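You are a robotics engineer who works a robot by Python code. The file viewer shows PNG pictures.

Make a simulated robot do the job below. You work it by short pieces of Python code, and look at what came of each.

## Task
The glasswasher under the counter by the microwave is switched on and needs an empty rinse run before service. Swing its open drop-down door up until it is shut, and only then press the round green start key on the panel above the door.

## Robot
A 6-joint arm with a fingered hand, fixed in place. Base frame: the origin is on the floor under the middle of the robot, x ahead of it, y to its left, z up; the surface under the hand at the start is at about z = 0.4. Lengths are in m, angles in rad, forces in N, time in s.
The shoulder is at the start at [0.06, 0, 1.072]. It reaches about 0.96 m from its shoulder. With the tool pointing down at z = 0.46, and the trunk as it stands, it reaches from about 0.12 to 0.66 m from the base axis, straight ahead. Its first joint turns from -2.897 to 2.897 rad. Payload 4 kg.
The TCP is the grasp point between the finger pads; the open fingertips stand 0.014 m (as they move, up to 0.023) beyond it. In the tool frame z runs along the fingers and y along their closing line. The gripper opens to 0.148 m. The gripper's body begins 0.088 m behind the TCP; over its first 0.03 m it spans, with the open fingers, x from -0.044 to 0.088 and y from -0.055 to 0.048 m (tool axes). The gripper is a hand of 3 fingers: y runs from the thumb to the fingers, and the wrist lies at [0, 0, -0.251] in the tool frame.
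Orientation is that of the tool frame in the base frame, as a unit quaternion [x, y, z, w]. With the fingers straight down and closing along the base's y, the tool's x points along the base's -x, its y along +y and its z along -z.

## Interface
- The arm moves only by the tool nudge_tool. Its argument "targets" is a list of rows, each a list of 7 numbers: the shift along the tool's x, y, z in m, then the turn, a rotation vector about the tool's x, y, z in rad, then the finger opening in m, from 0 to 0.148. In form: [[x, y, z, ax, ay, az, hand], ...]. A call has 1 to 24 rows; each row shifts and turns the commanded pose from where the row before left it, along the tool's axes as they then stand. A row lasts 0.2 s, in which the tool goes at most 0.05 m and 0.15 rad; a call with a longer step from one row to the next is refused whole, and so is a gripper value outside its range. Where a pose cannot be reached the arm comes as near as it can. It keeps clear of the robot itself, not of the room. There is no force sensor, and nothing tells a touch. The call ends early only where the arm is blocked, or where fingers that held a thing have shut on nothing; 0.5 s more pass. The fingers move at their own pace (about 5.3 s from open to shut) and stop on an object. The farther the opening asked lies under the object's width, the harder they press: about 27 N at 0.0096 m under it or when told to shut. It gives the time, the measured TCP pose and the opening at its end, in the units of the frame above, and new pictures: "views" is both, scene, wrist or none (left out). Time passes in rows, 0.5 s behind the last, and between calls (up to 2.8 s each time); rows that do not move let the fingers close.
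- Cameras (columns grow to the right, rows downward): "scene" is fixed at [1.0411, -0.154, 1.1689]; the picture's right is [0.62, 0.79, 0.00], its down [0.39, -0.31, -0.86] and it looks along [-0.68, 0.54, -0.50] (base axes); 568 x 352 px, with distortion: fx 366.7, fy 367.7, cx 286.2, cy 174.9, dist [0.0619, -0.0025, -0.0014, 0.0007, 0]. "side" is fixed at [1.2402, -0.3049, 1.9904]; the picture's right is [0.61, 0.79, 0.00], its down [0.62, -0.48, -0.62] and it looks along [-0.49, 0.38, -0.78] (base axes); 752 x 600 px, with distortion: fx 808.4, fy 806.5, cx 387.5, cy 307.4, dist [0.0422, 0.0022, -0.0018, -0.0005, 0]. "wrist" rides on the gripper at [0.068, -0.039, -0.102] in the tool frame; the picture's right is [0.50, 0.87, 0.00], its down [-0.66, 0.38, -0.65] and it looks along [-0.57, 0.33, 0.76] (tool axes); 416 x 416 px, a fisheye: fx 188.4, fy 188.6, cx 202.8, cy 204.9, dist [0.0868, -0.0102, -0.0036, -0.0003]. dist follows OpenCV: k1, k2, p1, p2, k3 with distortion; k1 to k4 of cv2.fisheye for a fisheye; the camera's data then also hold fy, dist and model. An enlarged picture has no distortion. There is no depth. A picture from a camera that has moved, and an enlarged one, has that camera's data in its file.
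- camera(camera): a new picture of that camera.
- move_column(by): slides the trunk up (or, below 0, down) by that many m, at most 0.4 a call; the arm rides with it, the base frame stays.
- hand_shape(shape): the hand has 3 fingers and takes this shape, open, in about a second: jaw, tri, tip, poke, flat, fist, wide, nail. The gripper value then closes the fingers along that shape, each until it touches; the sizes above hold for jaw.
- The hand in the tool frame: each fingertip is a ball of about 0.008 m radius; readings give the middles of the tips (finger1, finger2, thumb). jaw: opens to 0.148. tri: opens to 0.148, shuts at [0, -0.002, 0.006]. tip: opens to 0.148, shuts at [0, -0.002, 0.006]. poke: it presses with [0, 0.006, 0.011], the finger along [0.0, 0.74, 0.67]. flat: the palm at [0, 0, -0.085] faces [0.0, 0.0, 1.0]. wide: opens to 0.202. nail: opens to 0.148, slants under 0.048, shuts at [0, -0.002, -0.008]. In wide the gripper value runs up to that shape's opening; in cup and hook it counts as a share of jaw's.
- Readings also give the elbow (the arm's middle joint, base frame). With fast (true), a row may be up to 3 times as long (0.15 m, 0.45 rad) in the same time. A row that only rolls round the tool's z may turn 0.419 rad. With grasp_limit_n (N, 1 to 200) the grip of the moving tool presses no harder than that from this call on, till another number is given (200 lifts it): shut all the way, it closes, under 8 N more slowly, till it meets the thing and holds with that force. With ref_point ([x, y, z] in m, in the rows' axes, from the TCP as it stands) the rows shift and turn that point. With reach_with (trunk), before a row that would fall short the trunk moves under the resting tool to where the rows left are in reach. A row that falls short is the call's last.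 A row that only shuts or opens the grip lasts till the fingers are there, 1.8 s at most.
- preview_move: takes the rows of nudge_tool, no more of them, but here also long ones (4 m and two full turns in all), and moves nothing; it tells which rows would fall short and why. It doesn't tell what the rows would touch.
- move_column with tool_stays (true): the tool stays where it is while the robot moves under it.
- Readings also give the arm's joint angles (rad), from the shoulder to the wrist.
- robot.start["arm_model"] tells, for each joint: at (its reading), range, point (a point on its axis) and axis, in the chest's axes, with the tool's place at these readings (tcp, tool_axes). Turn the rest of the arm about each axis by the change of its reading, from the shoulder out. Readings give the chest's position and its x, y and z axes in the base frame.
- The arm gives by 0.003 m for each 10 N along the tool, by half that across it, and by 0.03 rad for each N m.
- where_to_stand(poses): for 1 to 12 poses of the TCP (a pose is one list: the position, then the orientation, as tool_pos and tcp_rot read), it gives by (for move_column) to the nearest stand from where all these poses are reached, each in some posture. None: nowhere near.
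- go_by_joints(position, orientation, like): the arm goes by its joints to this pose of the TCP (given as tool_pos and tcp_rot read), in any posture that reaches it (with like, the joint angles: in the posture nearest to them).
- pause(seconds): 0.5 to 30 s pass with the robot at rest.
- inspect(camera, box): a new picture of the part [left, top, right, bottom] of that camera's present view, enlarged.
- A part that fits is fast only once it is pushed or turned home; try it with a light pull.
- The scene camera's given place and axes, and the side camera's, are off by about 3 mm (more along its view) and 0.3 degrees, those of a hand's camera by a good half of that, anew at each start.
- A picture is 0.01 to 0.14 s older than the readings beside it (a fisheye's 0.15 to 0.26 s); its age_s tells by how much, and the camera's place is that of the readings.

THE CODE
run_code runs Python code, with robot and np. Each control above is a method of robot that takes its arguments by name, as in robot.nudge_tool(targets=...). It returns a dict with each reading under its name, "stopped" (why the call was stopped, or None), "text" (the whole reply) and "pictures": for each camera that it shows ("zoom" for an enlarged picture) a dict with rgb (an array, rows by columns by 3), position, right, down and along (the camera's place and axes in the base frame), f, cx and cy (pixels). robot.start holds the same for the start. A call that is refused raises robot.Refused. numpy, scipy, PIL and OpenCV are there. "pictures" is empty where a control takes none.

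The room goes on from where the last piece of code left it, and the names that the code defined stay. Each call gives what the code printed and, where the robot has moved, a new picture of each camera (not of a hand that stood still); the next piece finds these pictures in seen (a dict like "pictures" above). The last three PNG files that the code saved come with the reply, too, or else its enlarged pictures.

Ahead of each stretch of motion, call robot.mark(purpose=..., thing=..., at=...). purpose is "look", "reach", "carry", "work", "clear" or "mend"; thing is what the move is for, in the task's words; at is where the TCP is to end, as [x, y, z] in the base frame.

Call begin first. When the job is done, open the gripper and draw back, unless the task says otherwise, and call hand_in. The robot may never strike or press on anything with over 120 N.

Request:
begin()

```text
The code runs in /workdir/runs/start0.
clock: 0.0
tool_pos: [0.3531, 0.3, 1.0044]
tcp_rot: [0.0, 1.0, -0.001, -0.001]
grip_width: 0.1481
shape: jaw
fingertips: [[0.0708, 0.0418, 0.0058], [-0.0713, 0.0406, 0.0057], [-0.0011, -0.0819, 0.0056]]
joint angles: [-0.794, 0.323, 0.0, 1.965, -0.265, 0.997, -1.042]
elbow: [0.1746, 0.1143, 1.4327]
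trunk travel left (down, up): [-0.503, 0.087]
chest position: [0.0003, 0.0014, 1.0719]
chest axes: [[1.0, 0.0, -0.0001], [0.0, 1.0, -0.001], [0.0001, 0.001, 1.0]]
at 0 s; pictures: scene, wrist, side
```

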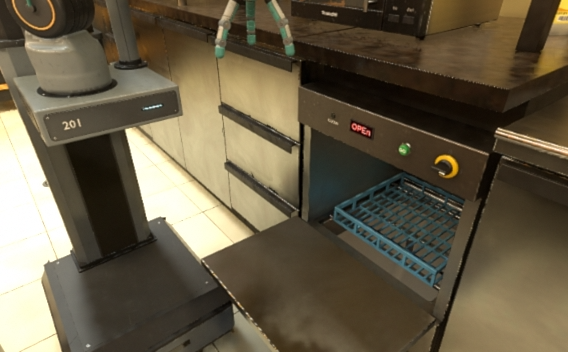

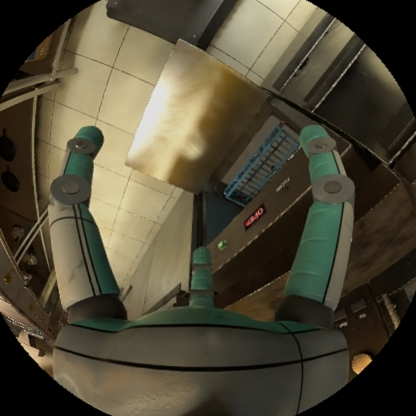

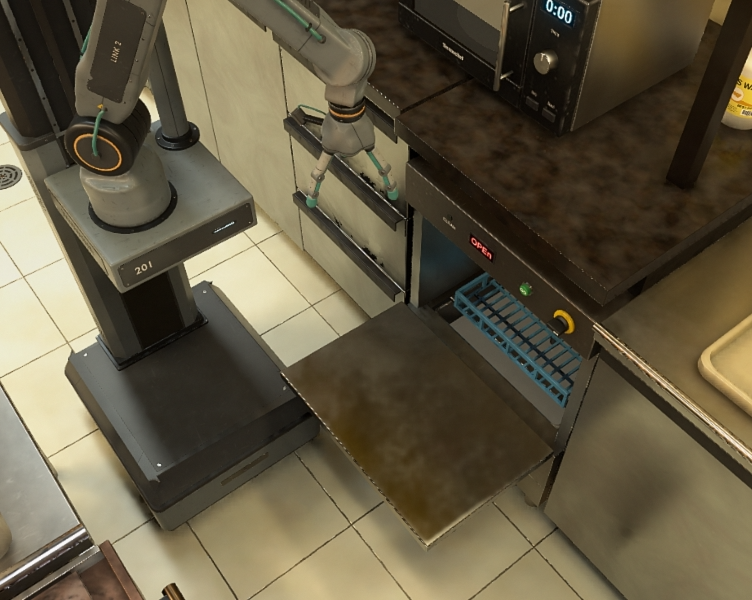

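```python
import pprint
print(robot.start.keys())
pprint.pprint(robot.start['arm_model'])
for k,p in robot.start['pictures'].items():
    print(k,{a:b for a,b in p.items() if a!='rgb'})
from PIL import Image
for k,p in robot.start['pictures'].items():
    im=Image.fromarray(p['rgb']); im.resize((im.width*2,im.height*2),Image.LANCZOS).save(k+'0.png')
```

```text
dict_keys(['stopped', 'text', 'clock', 'tool_pos', 'tcp_rot', 'grip_width', 'shape', 'fingertips', 'joint angles', 'elbow', 'trunk travel left (down, up)', 'chest position', 'chest axes', 'pictures', 'arm_model'])
{'at': [-0.79465, 0.32254, 0.0, 1.96507, -0.26581, 0.99746, -1.04214],
 'axis': [[0.0001, 0.001, -1.0],
          [-0.7136, 0.7005, 0.0007],
          [0.0, 0.0, 0.0],
          [-0.7136, 0.7005, 0.0007],
          [0.5282, 0.5387, -0.6564],
          [-0.4368, 0.7482, -0.4994],
          [0.0, 0.001, -1.0]],
 'point': [[0.06, -0.0009, -0.1655],
           [0.0599, -0.0011, 0.0005],
           [0.0861, 0.0254, 0.1121],
           [0.172, 0.1127, 0.3606],
           [0.242, 0.1841, 0.3235],
           [0.354, 0.2984, 0.1843],
           [0.354, 0.2984, 0.1143]],
 'range': [[-2.86234, 2.86234],
           [-1.46608, 2.05949],
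           [0.0, 0.0],
           [0.03491, 2.56563],
           [-2.86234, 2.86234],
           [-2.86234, 2.86234],
           [-3.00197, 3.00197]],
 'slides': [False, False, False, False, False, False, False],
 'tcp': [0.354, 0.2986, -0.0664],
 'tool_axes': [[-1.0, -0.0001, 0.0], [-0.0001, 1.0, 0.001], [0.0, 0.001, -1.0]]}
scene {'position': array([ 1.0411, -0.154 ,  1.1689]), 'right': array([0.6195, 0.785 , 0.    ]), 'down': array([ 0.394 , -0.3109, -0.8649]), 'along': array([-0.679 ,  0.5358, -0.5019]), 'f': 366.7, 'cx': 286.2, 'cy': 174.9, 'fy': 367.7, 'dist': array([ 0.0619, -0.0025, -0.0014,  0.0007,  0.    ]), 'model': 'radial', 'age_s': 0.027}
wrist {'position': array([0.286 , 0.2622, 1.1073]), 'right': array([-5.006e-01,  8.657e-01, -8.000e-04]), 'down': array([0.6552, 0.3794, 0.6533]), 'along': array([ 0.5659,  0.3264, -0.7571]), 'f': 188.4, 'cx': 202.8, 'cy': 204.9, 'fy': 188.6, 'dist': array([ 0.0868, -0.0102, -0.0036, -0.0003]), 'model': 'fisheye', 'age_s': 0.227}
side {'position': array([ 1.2402, -0.3049,  1.9904]), 'right': array([0.6135, 0.7897, 0.    ]), 'down': array([ 0.6189, -0.4808, -0.6211]), 'along': array([-0.4905,  0.381 , -0.7837]), 'f': 808.4, 'cx': 387.5, 'cy': 307.4, 'fy': 806.5, 'dist': array([ 0.0422,  0.0022, -0.0018, -0.0005,  0.    ]), 'model': 'radial', 'age_s': 0.045}
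at 0 s; pictures: scene0.png, wrist0.png, side0.png
```

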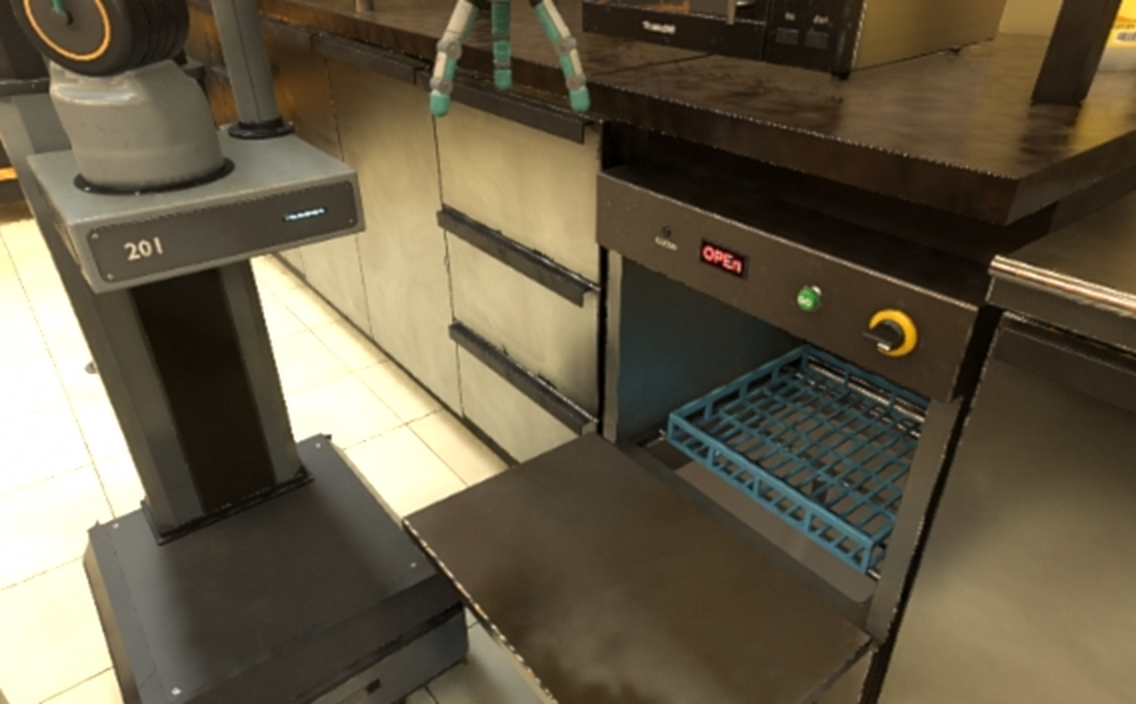

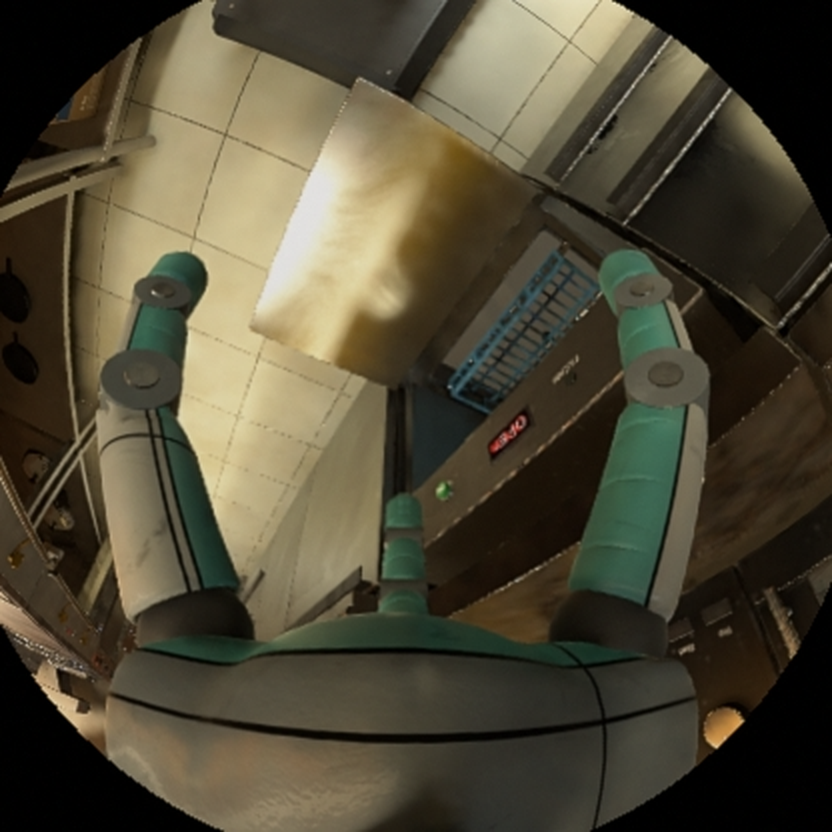

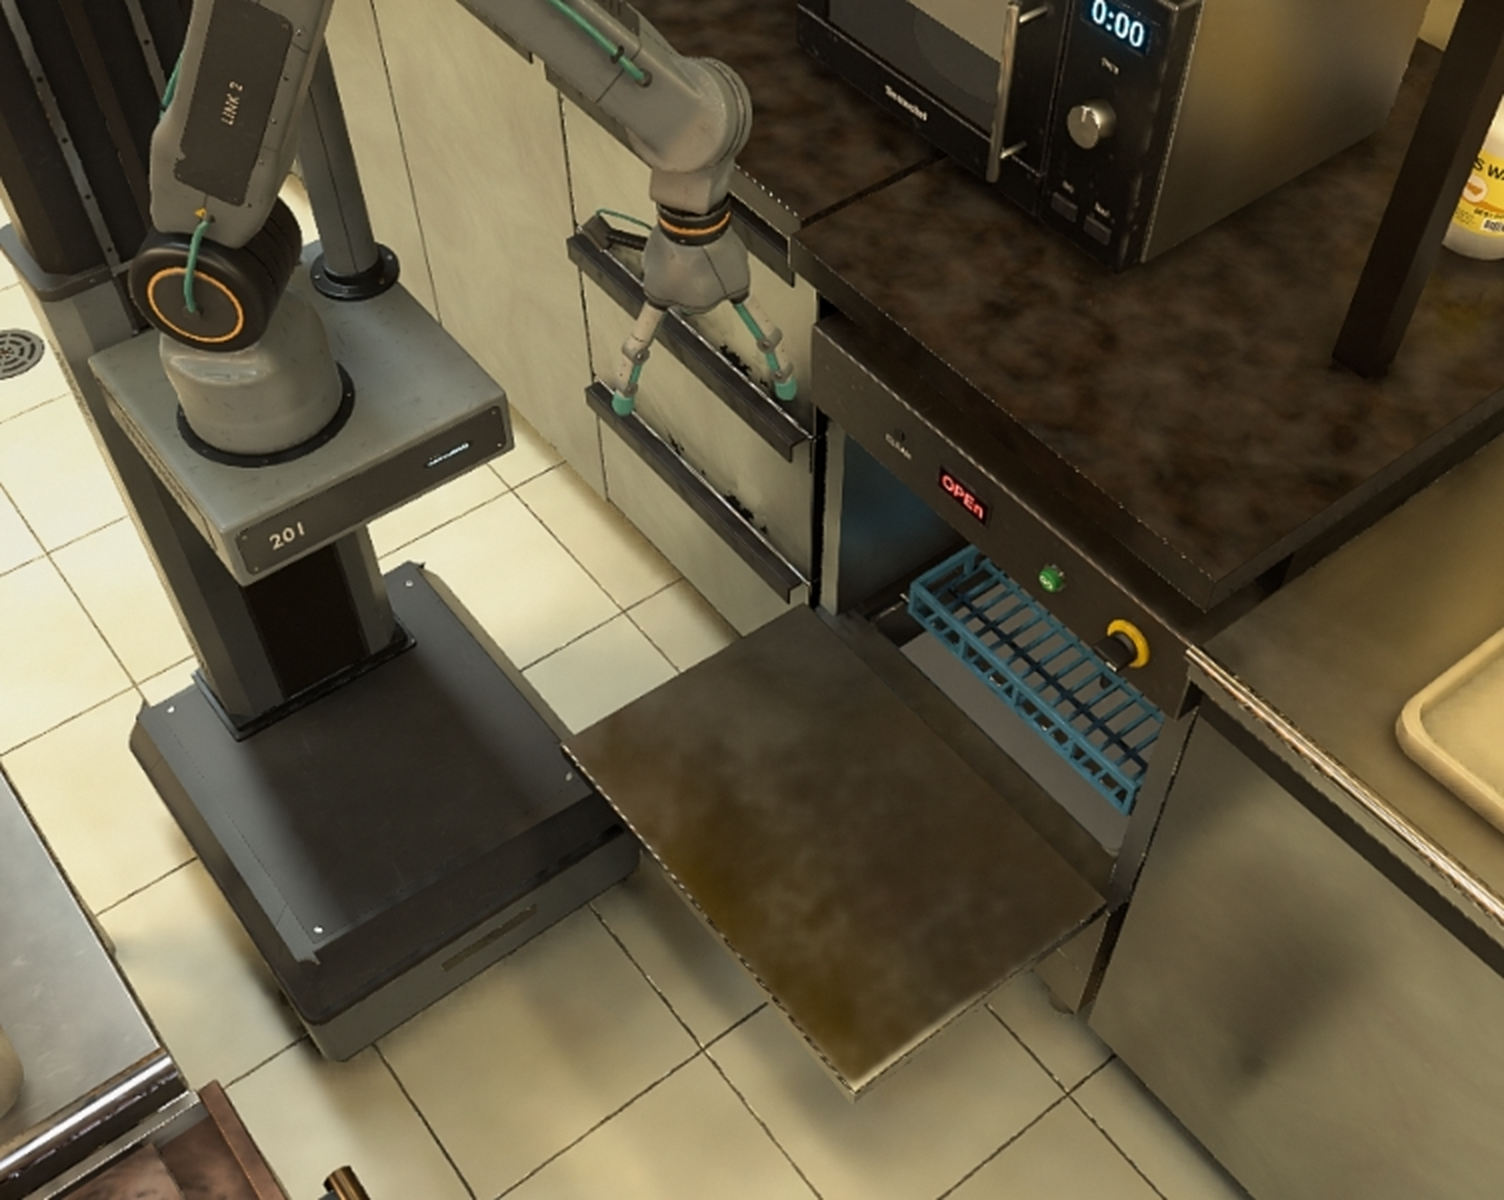

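```python
import cv2
Z={}
def zoom(cam,box,name):
    r=robot.inspect(camera=cam,box=box)
    p=r['pictures']['zoom']; Z[name]=p
    Image.fromarray(p['rgb']).save(name+'.png')
    print(name,p['rgb'].shape,{a:b for a,b in p.items() if a!='rgb'})
    return p
zoom('side',[260,280,580,570],'sd_door')
zoom('scene',[190,190,460,352],'sc_door')
zoom('scene',[290,70,500,220],'sc_panel')
```

```text
sd_door (599, 752, 3) {'position': array([ 1.2402, -0.3049,  1.9904]), 'right': array([0.6135, 0.7897, 0.    ]), 'down': array([ 0.6189, -0.4808, -0.6211]), 'along': array([-0.4905,  0.381 , -0.7837]), 'f': 1670.6, 'cx': 309.0, 'cy': 56.5, 'age_s': 0.045}
sc_door (351, 568, 3) {'position': array([ 1.0411, -0.154 ,  1.1689]), 'right': array([0.6195, 0.785 , 0.    ]), 'down': array([ 0.394 , -0.3109, -0.8649]), 'along': array([-0.679 ,  0.5358, -0.5019]), 'f': 779.5, 'cx': 203.6, 'cy': -22.7, 'age_s': 0.027}
sc_panel (351, 568, 3) {'position': array([ 1.0411, -0.154 ,  1.1689]), 'right': array([0.6195, 0.785 , 0.    ]), 'down': array([ 0.394 , -0.3109, -0.8649]), 'along': array([-0.679 ,  0.5358, -0.5019]), 'f': 864.4, 'cx': 32.8, 'cy': 244.9, 'age_s': 0.027}
at 0 s; pictures: sd_door.png, sc_door.png, sc_panel.png
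```

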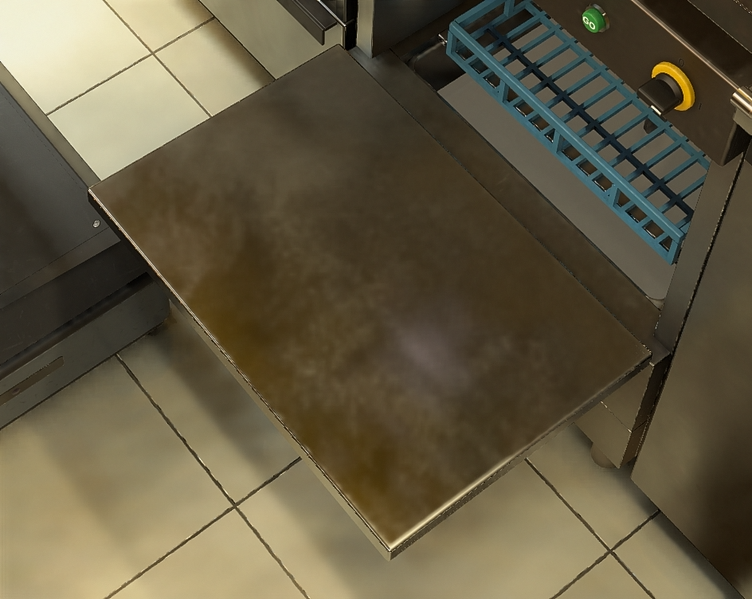

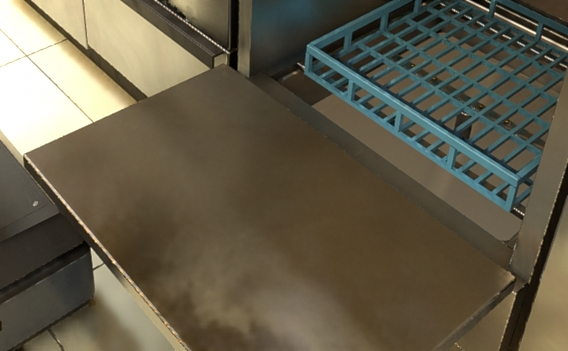

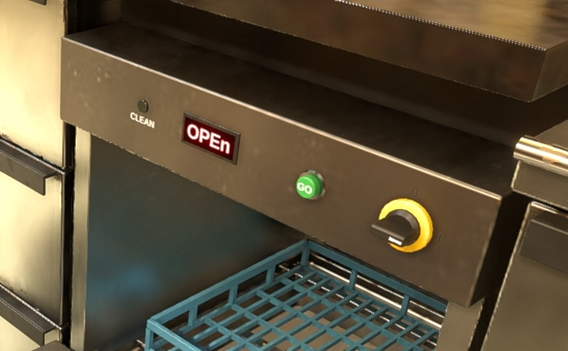

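```python
def ray(p,u,v):
    m=p.get('model')
    fx=p['f']; fy=p.get('fy',fx)
    K=np.array([[fx,0,p['cx']],[0,fy,p['cy']],[0,0,1.]])
    if m=='radial':
        x,y=cv2.undistortPoints(np.array([[[u,v]]],float),K,np.array(p['dist']))[0,0]
    elif m=='fisheye':
        x,y=cv2.fisheye.undistortPoints(np.array([[[u,v]]],float),K,np.array(p['dist']))[0,0]
    else:
        x,y=(u-p['cx'])/fx,(v-p['cy'])/fy
    d=x*np.array(p['right'])+y*np.array(p['down'])+np.array(p['along'])
    return np.array(p['position']),d/np.linalg.norm(d)
def tri(*obs):
    A=np.zeros((3,3));b=np.zeros(3);rs=[]
    for p,u,v in obs:
        o,d=ray(p,u,v);M=np.eye(3)-np.outer(d,d);A+=M;b+=M@o;rs.append((o,M))
    X=np.linalg.solve(A,b)
    return X.round(4),[round(float(np.linalg.norm(M@(X-o))),4) for o,M in rs]
def proj(p,X):
    X=np.atleast_2d(X)-np.array(p['position'])
    c=np.stack([X@np.array(p['right']),X@np.array(p['down']),X@np.array(p['along'])],1)
    m=p.get('model');fx=p['f']; fy=p.get('fy',fx)
    K=np.array([[fx,0,p['cx']],[0,fy,p['cy']],[0,0,1.]])
    if m=='radial':
        return cv2.projectPoints(c,np.zeros(3),np.zeros(3),K,np.array(p['dist']))[0][:,0]
    if m=='fisheye':
        return cv2.fisheye.projectPoints(c[None],np.zeros(3),np.zeros(3),K,np.array(p['dist']))[0][0]
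    return np.stack([fx*c[:,0]/c[:,2]+p['cx'],fy*c[:,1]/c[:,2]+p['cy']],1)
def onplane(p,u,v,ax,val):
    o,d=ray(p,u,v);return (o+d*(val-o[ax])/d[ax]).round(4)
S=robot.start['pictures']
print('door free left',tri((Z['sd_door'],89,189),(Z['sc_door'],24,155),(S['wrist'],179,39)))
print('door hinge left',tri((Z['sd_door'],338,45),(Z['sc_door'],224,65)))
print('door hinge right',tri((Z['sd_door'],651,353),(Z['sc_door'],515,277)))
print('door free right',tri((Z['sd_door'],390,551),(S['wrist'],125,164)))
print('GO',tri((Z['sd_door'],591,21),(Z['sc_panel'],306,187),(S['wrist'],221,245)))
zoom('side',[400,150,610,370],'sd_panel')
zoom('side',[380,470,500,570],'sd_corner')
zoom('side',[265,350,385,450],'sd_corner2')
```

```text
door free left (array([0.2478, 0.1519, 0.4095]), [0.0033, 0.0026, 0.0009])
door hinge left (array([0.2633, 0.4999, 0.4162]), [0.0013, 0.0013])
door hinge right (array([0.7931, 0.4949, 0.4269]), [0.001, 0.001])
door free right (array([0.7832, 0.1525, 0.396 ]), [0.001, 0.001])
GO (array([0.6189, 0.5104, 0.798 ]), [0.0032, 0.0038, 0.0018])
sd_panel (599, 752, 3) {'position': array([ 1.2402, -0.3049,  1.9904]), 'right': array([0.6135, 0.7897, 0.    ]), 'down': array([ 0.6189, -0.4808, -0.6211]), 'along': array([-0.4905,  0.381 , -0.7837]), 'f': 2200.6, 'cx': 57.0, 'cy': 428.2, 'age_s': 0.045}
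sd_corner (599, 752, 3) {'position': array([ 1.2402, -0.3049,  1.9904]), 'right': array([0.6135, 0.7897, 0.    ]), 'down': array([ 0.6189, -0.4808, -0.6211]), 'along': array([-0.4905,  0.381 , -0.7837]), 'f': 4857.6, 'cx': 61.0, 'cy': -978.2, 'age_s': 0.045}
sd_corner2 (599, 752, 3) {'position': array([ 1.2402, -0.3049,  1.9904]), 'right': array([0.6135, 0.7897, 0.    ]), 'down': array([ 0.6189, -0.4808, -0.6211]), 'along': array([-0.4905,  0.381 , -0.7837]), 'f': 4833.8, 'cx': 749.1, 'cy': -255.6, 'age_s': 0.045}
at 0 s; pictures: sd_panel.png, sd_corner.png, sd_corner2.png
```

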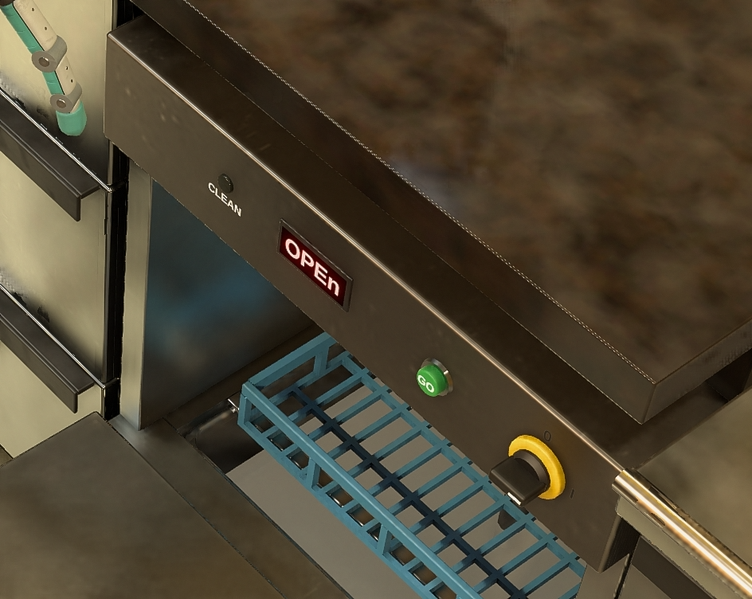

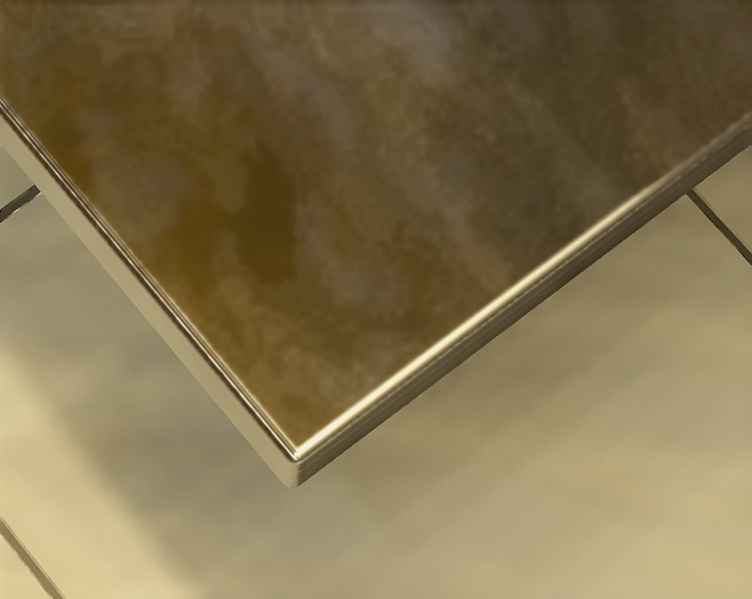

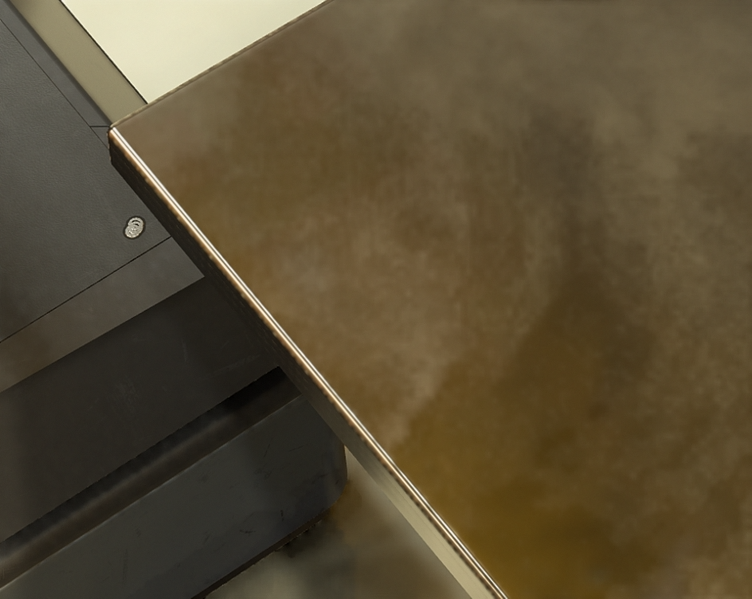

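```python
zoom('wrist',[110,25,290,205],'w_door')
zoom('wrist',[190,110,360,280],'w_panel')
zoom('scene',[380,270,480,352],'sc_hr')
```

```text
w_door (416, 416, 3) {'position': array([0.286 , 0.2622, 1.1073]), 'right': array([-5.006e-01,  8.657e-01, -8.000e-04]), 'down': array([0.6552, 0.3794, 0.6533]), 'along': array([ 0.5659,  0.3264, -0.7571]), 'f': 299.9, 'cx': 215.5, 'cy': 415.6, 'age_s': 0.227}
w_panel (416, 416, 3) {'position': array([0.286 , 0.2622, 1.1073]), 'right': array([-5.006e-01,  8.657e-01, -8.000e-04]), 'down': array([0.6552, 0.3794, 0.6533]), 'along': array([ 0.5659,  0.3264, -0.7571]), 'f': 349.9, 'cx': 25.3, 'cy': 235.7, 'age_s': 0.227}
sc_hr (351, 568, 3) {'position': array([ 1.0411, -0.154 ,  1.1689]), 'right': array([0.6195, 0.785 , 0.    ]), 'down': array([ 0.394 , -0.3109, -0.8649]), 'along': array([-0.679 ,  0.5358, -0.5019]), 'f': 1595.3, 'cx': -329.5, 'cy': -405.4, 'age_s': 0.027}
at 0 s; pictures: w_door.png, w_panel.png, sc_hr.png
```

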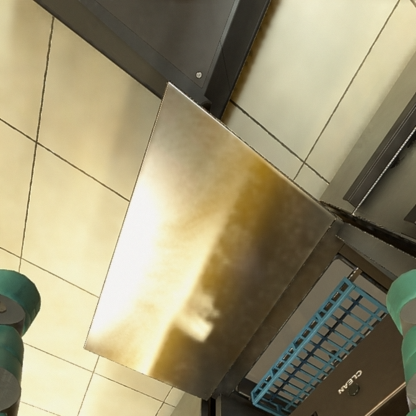

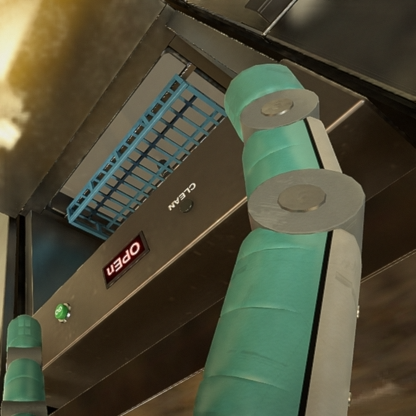

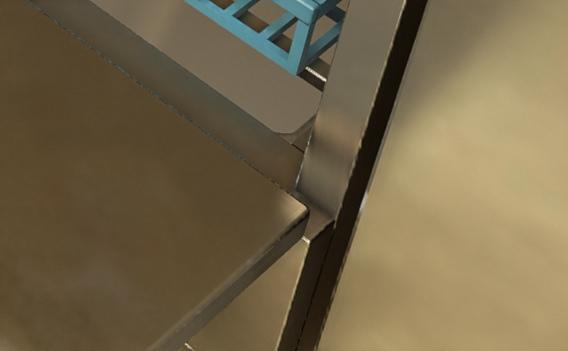

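```python
zoom('side',[490,410,620,520],'sd_hr')
zoom('scene',[185,235,285,297],'sc_fl')
zoom('scene',[260,185,360,247],'sc_hl')
```

```text
sd_hr (599, 752, 3) {'position': array([ 1.2402, -0.3049,  1.9904]), 'right': array([0.6135, 0.7897, 0.    ]), 'down': array([ 0.6189, -0.4808, -0.6211]), 'along': array([-0.4905,  0.381 , -0.7837]), 'f': 4401.3, 'cx': -533.5, 'cy': -558.8, 'age_s': 0.045}
sc_fl (351, 568, 3) {'position': array([ 1.0411, -0.154 ,  1.1689]), 'right': array([0.6195, 0.785 , 0.    ]), 'down': array([ 0.394 , -0.3109, -0.8649]), 'along': array([-0.679 ,  0.5358, -0.5019]), 'f': 2094.2, 'cx': 574.8, 'cy': -340.8, 'age_s': 0.027}
sc_hl (351, 568, 3) {'position': array([ 1.0411, -0.154 ,  1.1689]), 'right': array([0.6195, 0.785 , 0.    ]), 'down': array([ 0.394 , -0.3109, -0.8649]), 'along': array([-0.679 ,  0.5358, -0.5019]), 'f': 2087.1, 'cx': 149.1, 'cy': -57.4, 'age_s': 0.027}
at 0 s; pictures: sd_hr.png, sc_fl.png, sc_hl.png
```

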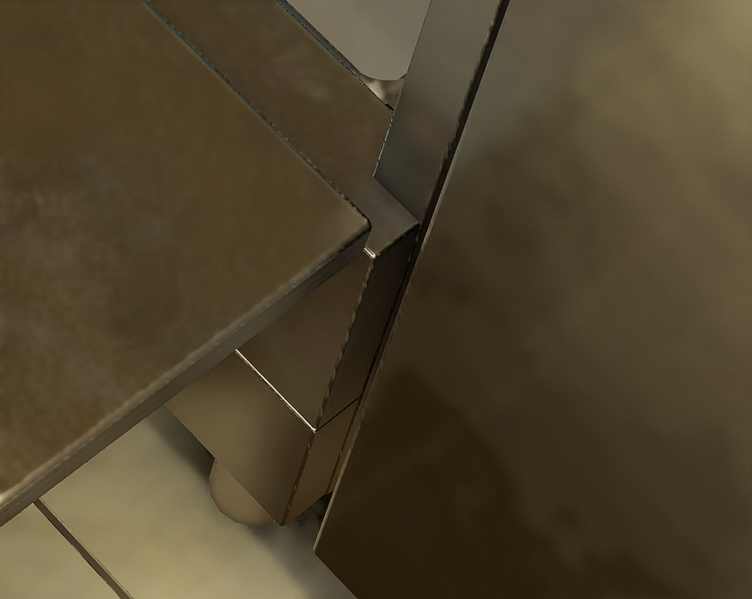

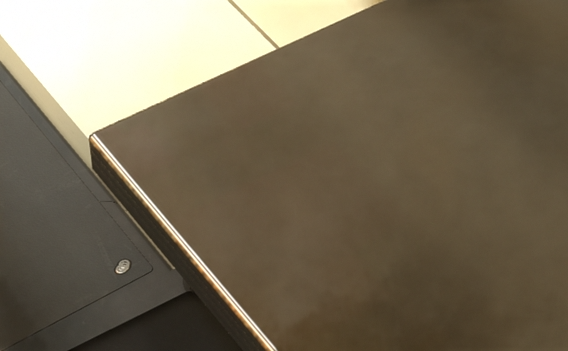

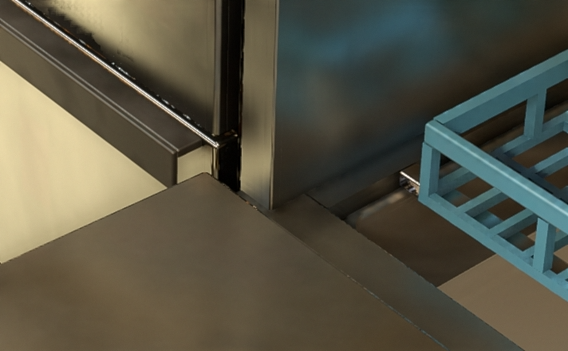

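```python
print('free left top',tri((Z['sd_corner2'],110,126),(Z['sc_fl'],91,135),(Z['w_door'],168,81)))
print('free left bottom',tri((Z['sd_corner2'],110,160),(Z['sc_fl'],92,168)))
print('free right top',tri((Z['sd_corner'],296,461),(Z['w_door'],84,349)))
print('hinge right',tri((Z['sd_hr'],371,223),(Z['sc_hr'],310,208),(Z['w_door'],207,401)))
print('hinge left',tri((Z['sd_panel'],97,412),(Z['sc_hl'],206,172),(Z['w_door'],335,216)))
print('post right bottom inner',tri((Z['sd_hr'],374,177),(Z['sc_hr'],296,190)))
print('post right bottom outer',tri((Z['sd_hr'],417,223),(Z['sc_hr'],333,220)))
print('sill front right',tri((Z['sd_hr'],374,257),(Z['sc_hr'],309,241)))
print('post left bottom inner',tri((Z['sd_panel'],139,431),(Z['sc_hl'],272,210)))
print('rack front left top',tri((Z['sd_panel'],244,384),(Z['sc_hl'],427,124),(Z['w_panel'],177,75)))
print('panel top left',tri((Z['sd_panel'],108,33),(Z['sc_panel'],62,38),(Z['w_panel'],365,100)))
print('panel bot left',tri((Z['sd_panel'],105,137),(Z['sc_panel'],61,118)))
print('panel bot right',tri((Z['sd_panel'],600,571),(Z['sc_panel'],469,306)))
print('GO',tri((Z['sd_panel'],426,384),(Z['sc_panel'],305,188),(Z['w_panel'],60,312)))
print('counter corner',tri((Z['sd_panel'],655,384),(Z['sc_panel'],546,48)))
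print('base screw',tri((Z['sd_corner2'],134,228),(Z['sc_fl'],123,267),(Z['w_door'],199,75)))
zoom('scene',[380,132,430,166],'sc_go')
zoom('side',[500,268,552,310],'sd_go')
zoom('wrist',[202,226,242,266],'w_go')
```

```text
free left top (array([0.246 , 0.1517, 0.4092]), [0.0034, 0.0029, 0.0007])
free left bottom (array([0.2548, 0.1454, 0.3983]), [0.0029, 0.0029])
free right top (array([0.7856, 0.1522, 0.4013]), [0.0028, 0.0028])
hinge right (array([0.7834, 0.5181, 0.3941]), [0.0052, 0.0049, 0.0016])
hinge left (array([0.2477, 0.5127, 0.4001]), [0.0046, 0.0051, 0.0036])
post right bottom inner (array([0.7714, 0.5273, 0.3966]), [0.0009, 0.0009])
post right bottom outer (array([0.7962, 0.5271, 0.3947]), [0.0012, 0.0012])
sill front right (array([0.7972, 0.5006, 0.3982]), [0.0014, 0.0014])
post left bottom inner (array([0.2919, 0.5298, 0.3949]), [0.0017, 0.0017])
rack front left top (array([0.3237, 0.6171, 0.4289]), [0.0061, 0.011, 0.0162])
panel top left (array([0.2443, 0.5182, 0.8545]), [0.0026, 0.0029, 0.0021])
panel bot left (array([0.2616, 0.505 , 0.7614]), [0.001, 0.001])
panel bot right (array([0.7937, 0.5095, 0.7584]), [0.0005, 0.0005])
GO (array([0.6189, 0.5094, 0.7978]), [0.0047, 0.0032, 0.0022])
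counter corner (array([0.8034, 0.4816, 0.9883]), [0.0001, 0.0001])
base screw (array([0.2013, 0.1753, 0.2604]), [0.0049, 0.004, 0.0011])
sc_go (351, 568, 3) {'position': array([ 1.0411, -0.154 ,  1.1689]), 'right': array([0.6195, 0.785 , 0.    ]), 'down': array([ 0.394 , -0.3109, -0.8649]), 'along': array([-0.679 ,  0.5358, -0.5019]), 'f': 3809.0, 'cx': -939.7, 'cy': 441.4, 'age_s': 0.027}
sd_go (599, 752, 3) {'position': array([ 1.2402, -0.3049,  1.9904]), 'right': array([0.6135, 0.7897, 0.    ]), 'down': array([ 0.6189, -0.4808, -0.6211]), 'along': array([-0.4905,  0.381 , -0.7837]), 'f': 11509.7, 'cx': -1593.3, 'cy': 560.7, 'age_s': 0.045}
w_go (416, 416, 3) {'position': array([0.286 , 0.2622, 1.1073]), 'right': array([-5.006e-01,  8.657e-01, -8.000e-04]), 'down': array([0.6552, 0.3794, 0.6533]), 'along': array([ 0.5659,  0.3264, -0.7571]), 'f': 1551.9, 'cx': 43.4, 'cy': -140.3, 'age_s': 0.227}
at 0 s; pictures: sc_go.png, sd_go.png, w_go.png
```

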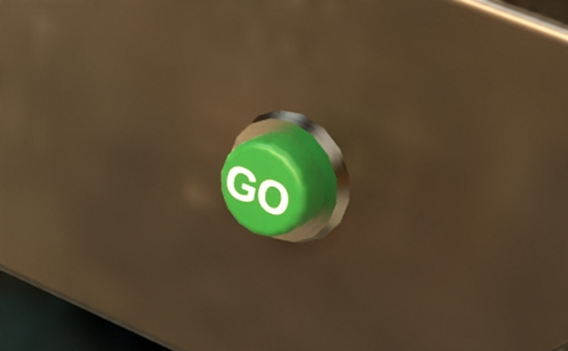

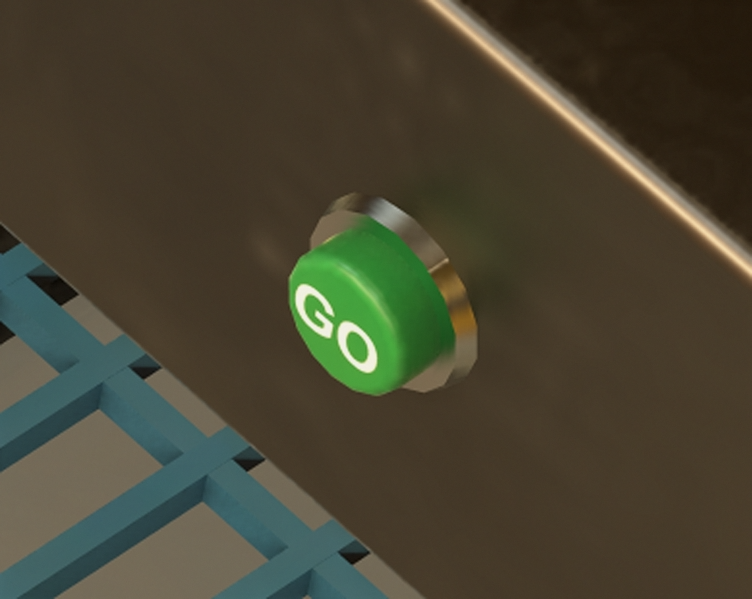

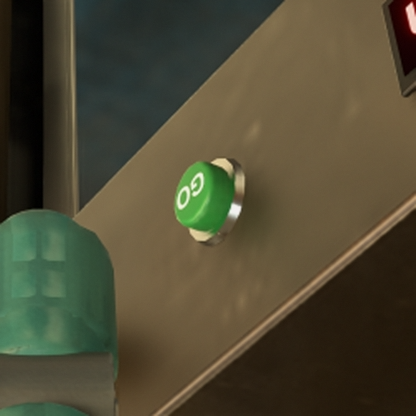

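```python
from scipy.spatial.transform import Rotation as Rot
st=robot.start
R0=Rot.from_quat(st['tcp_rot']).as_matrix();P0=np.array(st['tool_pos'])
tips0=np.array(st['fingertips'])@R0.T+P0
print(tips0)
def mark(p,pts,name,r=4):
    im=p['rgb'].copy()
    for q in proj(p,np.array(pts,float)):
        if np.all(np.abs(q)<5000): cv2.circle(im,(int(round(q[0])),int(round(q[1]))),r,(255,0,0),1)
    Image.fromarray(im).save(name+'.png')
zoom('scene',[205,5,305,67],'sc_tips');zoom('side',[295,140,410,230],'sd_tips')
mark(Z['sc_tips'],tips0,'sc_tips');mark(Z['sd_tips'],tips0,'sd_tips');mark(S['wrist'],tips0,'w_tips')
print(proj(Z['sc_tips'],tips0),proj(Z['sd_tips'],tips0))
```

```text
[[0.28228846 0.34178846 0.99865802]
 [0.42438838 0.34058838 0.99847622]
 [0.35418896 0.21808896 0.99896162]]
sc_tips (351, 568, 3) {'position': array([ 1.0411, -0.154 ,  1.1689]), 'right': array([0.6195, 0.785 , 0.    ]), 'down': array([ 0.394 , -0.3109, -0.8649]), 'along': array([-0.679 ,  0.5358, -0.5019]), 'f': 2099.3, 'cx': 460.9, 'cy': 958.3, 'age_s': 0.027}
sd_tips (599, 752, 3) {'position': array([ 1.2402, -0.3049,  1.9904]), 'right': array([0.6135, 0.7897, 0.    ]), 'down': array([ 0.6189, -0.4808, -0.6211]), 'along': array([-0.4905,  0.381 , -0.7837]), 'f': 5294.0, 'cx': 604.8, 'cy': 1101.0, 'age_s': 0.045}
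[[264.88490724 217.10461101]
 [477.81653945 277.84141158]
 [ 87.89232934 289.3097834 ]] [[331.89299238  80.78860406]
 [639.17108211 360.25378723]
 [114.87639182 410.47574765]]
at 0 s; pictures: sc_tips.png, sd_tips.png, w_tips.png
```

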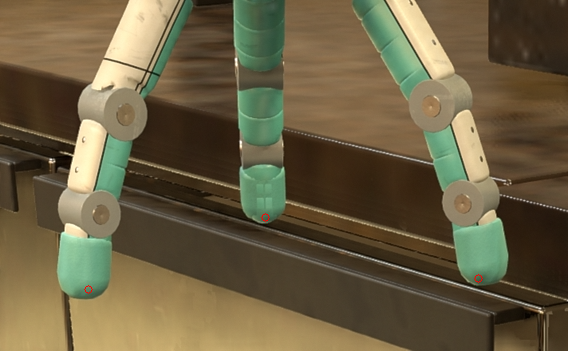

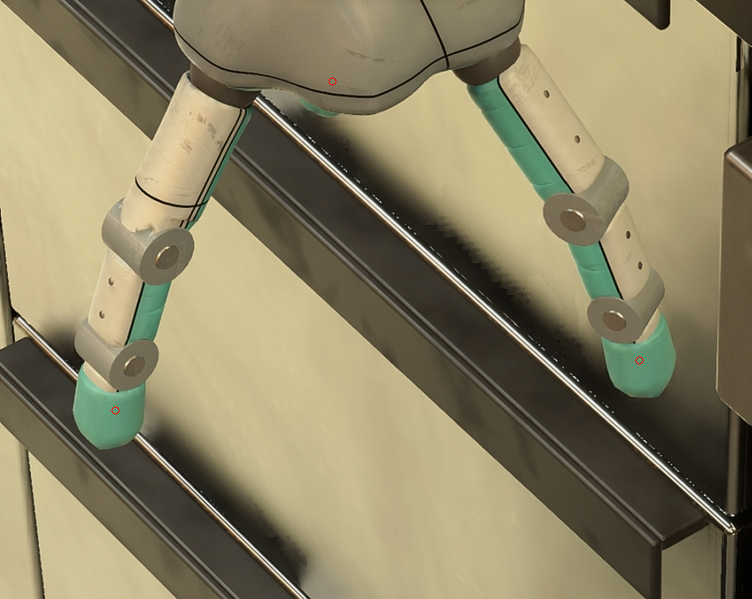

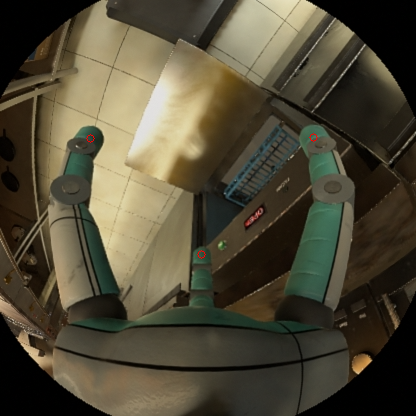

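```python
from scipy.optimize import least_squares
def camof(n): return {'sc':'scene','sd':'side','w':'wrist'}[n.split('_')[0]]
def corr(p,c):
    q=dict(p);Rm=Rot.from_rotvec(c[3:]).as_matrix()
    q['position']=np.array(p['position'])+c[:3]
    for k in('right','down','along'): q[k]=Rm@np.array(p[k])
    return q
OBS={
'fl':[('sd_corner2',110,126),('sc_fl',91,135),('w_door',168,81)],
'fr':[('sd_corner',296,461),('w_door',84,349)],
'hr':[('sd_hr',371,223),('sc_hr',310,208),('w_door',207,401)],
'hl':[('sd_panel',97,412),('sc_hl',206,172),('w_door',335,216)],
'pri':[('sd_hr',374,177),('sc_hr',296,190)],
'pro':[('sd_hr',417,223),('sc_hr',333,220)],
'sill':[('sd_hr',374,257),('sc_hr',309,241)],
'pli':[('sd_panel',139,431),('sc_hl',272,210)],
'ptl':[('sd_panel',108,33),('sc_panel',62,38),('w_panel',365,100)],
'pbl':[('sd_panel',105,137),('sc_panel',61,118)],
'pbr':[('sd_panel',600,571),('sc_panel',469,306)],
'go':[('sd_go',336,329),('sc_go',257,191),('w_go',189,191)],
'screw':[('sd_corner2',134,228),('sc_fl',123,267),('w_door',199,75)],
'counter':[('sd_panel',655,384),('sc_panel',546,48)],
'counterb':[('sd_panel',643,423),('sc_panel',530,102)],
'clean':[('sd_panel',225,200),('sc_panel',142.5,120.5),('w_panel',182,197)],
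}
KNOWN=[(tips0[2],'sc_tips',84,277),(tips0[0],'sc_tips',263,204),(tips0[1],'sc_tips',480,264),(tips0[2],'sd_tips',108,415),(tips0[1],'sd_tips',639,363)]
names=list(OBS);cams=['scene','side','wrist']
X0=np.array([tri(*[(Z[n],u,v) for n,u,v in OBS[k]])[0] for k in names])
def res(x):
    C={c:x[6*i:6*i+6] for i,c in enumerate(cams)};X=dict(zip(names,x[18:].reshape(-1,3)));r=[]
    for c in cams:
        r+=list(C[c][:3]/(0.003 if c!='wrist' else 0.002))+list(C[c][3:]/0.005)
    for k in names:
        for n,u,v in OBS[k]:
            r+=list((proj(corr(Z[n],C[camof(n)]),X[k])[0]-[u,v])/(1.0+Z[n]['f']*0.0005))
    for P,n,u,v in KNOWN:
        r+=list((proj(corr(Z[n],C[camof(n)]),P)[0]-[u,v])/(Z[n]['f']*0.002))
    for a,b in(('fl','fr'),('hl','hr'),('pri','pli'),('pri','pro'),('pri','sill'),('pbl','pbr')): r.append((X[a][2]-X[b][2])/0.001)
    r+=list((X['ptl'][:2]-X['pbl'][:2])/0.0015)
    return np.array(r)
sol=least_squares(res,np.r_[np.zeros(18),X0.ravel()],x_scale=0.01)
CC={c:sol.x[6*i:6*i+6] for i,c in enumerate(cams)};XX=dict(zip(names,sol.x[18:].reshape(-1,3)))
print(sol.cost,np.abs(sol.fun).max())
for c in cams: print(c,CC[c].round(4))
for k in names: print(k,XX[k].round(4))
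sc=corr(S['scene'],CC['scene']);sd=corr(S['side'],CC['side'])
print('platform',tri((sd,251,196),(sc,178,86)),tri((sd,113,267),(sc,39,113)),tri((sd,123,292),(sc,48,146)))
print('table',onplane(sd,85,527,2,0.9),onplane(sd,0,380,2,0.9),onplane(sd,108,541,2,0.8),onplane(sd,170,585,2,0.8))
p=corr(Z['sd_corner'],CC['side']);print('door bottom',onplane(p,294,489,1,XX['fr'][1]))
p=corr(Z['sc_fl'],CC['scene']);print('door bottom',onplane(p,92,168,1,XX['fl'][1]))
```

```text
5.445103201713333 0.99045983466837
scene [-0.0012  0.0008 -0.0007 -0.0045 -0.0033 -0.0004]
side [ 0.0012 -0.0001 -0.0004  0.0029 -0.      0.0013]
wrist [ 0.0003  0.0002  0.0003  0.0004 -0.0015 -0.0029]
fl [0.246  0.1525 0.4052]
fr [0.786  0.153  0.4051]
hr [0.7853 0.5177 0.3945]
hl [0.247  0.5159 0.3945]
pri [0.7621 0.5499 0.3633]
pro [0.7883 0.5484 0.3633]
sill [0.788  0.5236 0.3633]
pli [0.2708 0.5503 0.3634]
ptl [0.2433 0.5213 0.8509]
pbl [0.2438 0.5209 0.744 ]
pbr [0.7884 0.5236 0.7441]
go [0.62   0.5084 0.7964]
screw [0.2017 0.1759 0.2566]
counter [0.7997 0.4909 0.9813]
counterb [0.7988 0.4941 0.9406]
clean [0.3907 0.5195 0.7894]
platform (array([0.1764, 0.19  , 0.8968]), [0.0006, 0.0006]) (array([ 0.1817, -0.1015,  0.8956]), [0.0006, 0.0006]) (array([ 0.1829, -0.1045,  0.8261]), [0.0021, 0.0021])
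table [ 0.6107 -0.3507  0.9   ] [ 0.2986 -0.3507  0.9   ] [ 0.5951 -0.3372  0.8   ] [ 0.7127 -0.2955  0.8   ]
door bottom [0.7862 0.153  0.3805]
door bottom [0.2396 0.1525 0.3768]
at 0 s; pictures: none, as the robot has not moved
```

```python
AM=st['arm_model']
def fk(q,chest):
    T=np.eye(4);pts=[]
    for i in range(7):
        a=np.array(AM['axis'][i]);p=np.array(AM['point'][i])
        pts.append(T[:3,:3]@p+T[:3,3]+chest)
        if np.linalg.norm(a)<.5: continue
        Rm=Rot.from_rotvec(a/np.linalg.norm(a)*(q[i]-AM['at'][i])).as_matrix()
        M=np.eye(4);M[:3,:3]=Rm;M[:3,3]=p-Rm@p;T=T@M
    return T[:3,:3]@np.array(AM['tcp'])+T[:3,3]+chest,T[:3,:3]@np.array(AM['tool_axes']).T,np.array(pts)
def ik(P,Rm,q0,chest):
    idx=[0,1,3,4,5,6]
    def f(x):
        q=np.zeros(7);q[idx]=x;p,r,_=fk(q,chest)
        return np.r_[p-P,0.3*Rot.from_matrix(r@Rm.T).as_rotvec()]
    s=least_squares(f,np.array(q0)[idx]);q=np.zeros(7);q[idx]=s.x
    return q,np.linalg.norm(s.fun)
RD=np.diag([-1.,1,-1])
def Rp(pitch_deg,yaw_deg=0):  # fingers toward +y, pitched down by pitch
    return Rot.from_euler('z',yaw_deg,degrees=True).as_matrix()@Rot.from_euler('x',90-pitch_deg,degrees=True).as_matrix()@RD
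def rows_for(P,Rm,poses,hand):
    rows=[]
    for p,r in poses:
        rows.append([*(Rm.T@(np.array(p)-P)),*Rot.from_matrix(Rm.T@r).as_rotvec(),hand]);P,Rm=np.array(p),r
    rows=np.array(rows);print('rows',len(rows),'max step',np.linalg.norm(rows[:,:3],axis=1).max().round(4),np.linalg.norm(rows[:,3:6],axis=1).max().round(4))
    return rows.round(6).tolist()
def bez(C,t):
    C=np.array(C,float)
    while len(C)>1: C=C[:-1]*(1-t)+C[1:]*t
    return C[0]
def ease(n,a=3,b=3):
    w=np.array([min(1,(i+.7)/a,(n-i-.3)/b) for i in range(n)]);return np.cumsum(w)/w.sum()
def pose(r): return np.array(r['tool_pos']),Rot.from_quat(r['tcp_rot']).as_matrix()
def way_in(P):
    return [(bez([P,(0.41,0.15,0.65),(0.50,0.06,0.50),(0.50,0.09,0.345)],t),Rp(90*(1-t))) for t in ease(20)]
chest=np.array(st['chest position'])+[0,0,-.3];q=st['joint angles']
for p,r in way_in(P0+[0,0,-.3]):
    q,e=ik(p,r,q,chest);pts=fk(q,chest)[2];print(p.round(3),q.round(2),round(e,4),'elbow',pts[3].round(2),'wrist',pts[5].round(2))
H=np.array([0.523,0.37])
for a in range(0,91,10):
    t=np.radians(a);p=np.array([0.5,H[0]-.35*np.cos(t)-.012*np.sin(t),H[1]+.35*np.sin(t)-.012*np.cos(t)])
    q,e=ik(p,Rp(a*.4),q,chest);pts=fk(q,chest)[2];print(a,p.round(3),q.round(2),round(e,4),'elbow',pts[3].round(2),'wrist',pts[5].round(2))
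for pit in (20,35,48):
    q,e=ik(np.array([.62,.51,.8]),Rp(pit),q,chest);print(pit,q.round(2),round(e,4))
print(robot.where_to_stand(poses=[[.5,.09,.345,*Rot.from_matrix(Rp(0)).as_quat()],[.5,.51,.72,*Rot.from_matrix(Rp(35)).as_quat()],[.62,.51,.8,*Rot.from_matrix(Rp(35)).as_quat()]])['text'])
```

```text
[0.355 0.294 0.702] [-0.77  0.31  0.    1.99 -0.23  0.96 -1.06] 0.0 elbow [0.17 0.11 1.13] wrist [0.36 0.29 0.95]
[0.361 0.28  0.696] [-0.72  0.29  0.    2.05 -0.15  0.88 -1.14] 0.0 elbow [0.17 0.1  1.14] wrist [0.36 0.26 0.95]
[0.371 0.258 0.686] [-0.62  0.28  0.    2.13  0.01  0.76 -1.31] 0.0 elbow [0.18 0.08 1.14] wrist [0.37 0.22 0.93]
[0.382 0.235 0.673] [-0.5   0.28  0.    2.2   0.22  0.67 -1.57] 0.0 elbow [0.19 0.07 1.14] wrist [0.38 0.17 0.92]
[0.393 0.213 0.658] [-0.37  0.31  0.    2.25  0.47  0.63 -1.9 ] 0.0 elbow [0.2  0.06 1.13] wrist [0.39 0.13 0.89]
[0.404 0.193 0.641] [-0.25  0.36  0.    2.28  0.69  0.64 -2.24] 0.0 elbow [0.23 0.04 1.13] wrist [0.4  0.09 0.87]
[0.415 0.174 0.623] [-0.14  0.43  0.    2.29  0.86  0.7  -2.54] 0.0 elbow [0.26 0.03 1.11] wrist [0.42 0.05 0.84]
[0.427 0.157 0.604] [-0.04  0.53  0.    2.28  0.96  0.78 -2.79] 0.0 elbow [0.29 0.01 1.09] wrist [0.43 0.01 0.81]
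[0.437 0.141 0.584] [ 0.05  0.63  0.    2.25  1.    0.87 -2.98] 0.0 elbow [ 0.32 -0.01  1.07] wrist [ 0.44 -0.02  0.78]
[0.448 0.128 0.562] [ 0.13  0.74  0.    2.2   0.99  0.97 -3.12] 0.0 elbow [ 0.35 -0.04  1.04] wrist [ 0.45 -0.05  0.74]
[0.458 0.115 0.54 ] [ 0.19  0.85  0.    2.14  0.97  1.07 -3.24] 0.0 elbow [ 0.37 -0.06  1.  ] wrist [ 0.46 -0.08  0.7 ]
[0.467 0.105 0.517] [ 0.24  0.97  0.    2.05  0.93  1.17 -3.32] 0.0 elbow [ 0.39 -0.08  0.96] wrist [ 0.47 -0.1   0.66]
[0.475 0.097 0.493] [ 0.29  1.08  0.    1.96  0.88  1.28 -3.39] 0.0 elbow [ 0.41 -0.1   0.92] wrist [ 0.48 -0.12  0.62]
[0.483 0.091 0.468] [ 0.32  1.2   0.    1.85  0.82  1.39 -3.44] 0.0 elbow [ 0.42 -0.12  0.88] wrist [ 0.48 -0.14  0.57]
[0.489 0.087 0.442] [ 0.34  1.32  0.    1.73  0.77  1.5  -3.49] 0.0 elbow [ 0.43 -0.13  0.83] wrist [ 0.49 -0.15  0.52]
[0.494 0.084 0.416] [ 0.35  1.45  0.    1.6   0.71  1.63 -3.53] 0.0 elbow [ 0.43 -0.14  0.78] wrist [ 0.49 -0.16  0.48]
[0.498 0.085 0.39 ] [ 0.36  1.57  0.    1.45  0.65  1.76 -3.57] 0.0 elbow [ 0.43 -0.14  0.73] wrist [ 0.5  -0.16  0.43]
[0.499 0.087 0.366] [ 0.36  1.69  0.    1.3   0.6   1.88 -3.6 ] 0.0 elbow [ 0.42 -0.13  0.69] wrist [ 0.5  -0.16  0.38]
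[0.5   0.089 0.351] [ 0.35  1.77  0.    1.19  0.57  1.97 -3.62] 0.0 elbow [ 0.41 -0.13  0.66] wrist [ 0.5  -0.16  0.36]
[0.5   0.09  0.345] [ 0.35  1.81  0.    1.14  0.56  2.   -3.63] 0.0 elbow [ 0.41 -0.13  0.64] wrist [ 0.5  -0.16  0.34]
0 [0.5   0.173 0.358] [ 0.18  1.75  0.    1.29  0.77  1.93 -3.67] 0.0 elbow [ 0.43 -0.07  0.66] wrist [ 0.5  -0.08  0.36]
10 [0.5   0.176 0.419] [ 0.17  1.54  0.    1.55  0.83  1.82 -3.67] 0.0 elbow [ 0.45 -0.07  0.75] wrist [ 0.5  -0.07  0.44]
20 [0.5   0.19  0.478] [ 0.13  1.35  0.    1.75  0.9   1.73 -3.62] 0.0 elbow [ 0.45 -0.05  0.82] wrist [ 0.5  -0.06  0.51]
30 [0.5   0.214 0.535] [ 0.07  1.16  0.    1.89  0.99  1.64 -3.54] 0.0 elbow [ 0.43 -0.03  0.89] wrist [ 0.5  -0.03  0.59]
40 [0.5   0.247 0.586] [-0.01  0.99  0.    1.98  1.08  1.54 -3.41] 0.0 elbow [0.41 0.   0.96] wrist [0.5  0.01 0.65]
50 [0.5   0.289 0.63 ] [-0.12  0.85  0.    2.01  1.17  1.42 -3.24] 0.0 elbow [0.38 0.04 1.  ] wrist [0.5  0.05 0.72]
60 [0.5   0.338 0.667] [-0.24  0.74  0.    1.98  1.25  1.29 -3.04] 0.0 elbow [0.34 0.07 1.04] wrist [0.5  0.11 0.77]
70 [0.5   0.392 0.695] [-0.37  0.67  0.    1.91  1.29  1.13 -2.8 ] 0.0 elbow [0.32 0.1  1.06] wrist [0.5  0.17 0.81]
80 [0.5   0.45  0.713] [-0.5   0.66  0.    1.78  1.26  0.98 -2.54] 0.0 elbow [0.3  0.13 1.06] wrist [0.5  0.24 0.85]
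90 [0.5   0.511 0.72 ] [-0.61  0.7   0.    1.61  1.16  0.86 -2.25] 0.0 elbow [0.29 0.16 1.05] wrist [0.5  0.31 0.87]
20 [-0.46  0.89  0.    1.15  1.1   1.2  -2.24] 0.0
35 [-0.5   0.88  0.    0.96  0.69  1.18 -1.85] 0.0
48 [-0.55  0.96  0.    0.67  0.28  1.38 -1.58] 0.0
by: -0.3
at 0 s; pictures: scene, wrist, side
```

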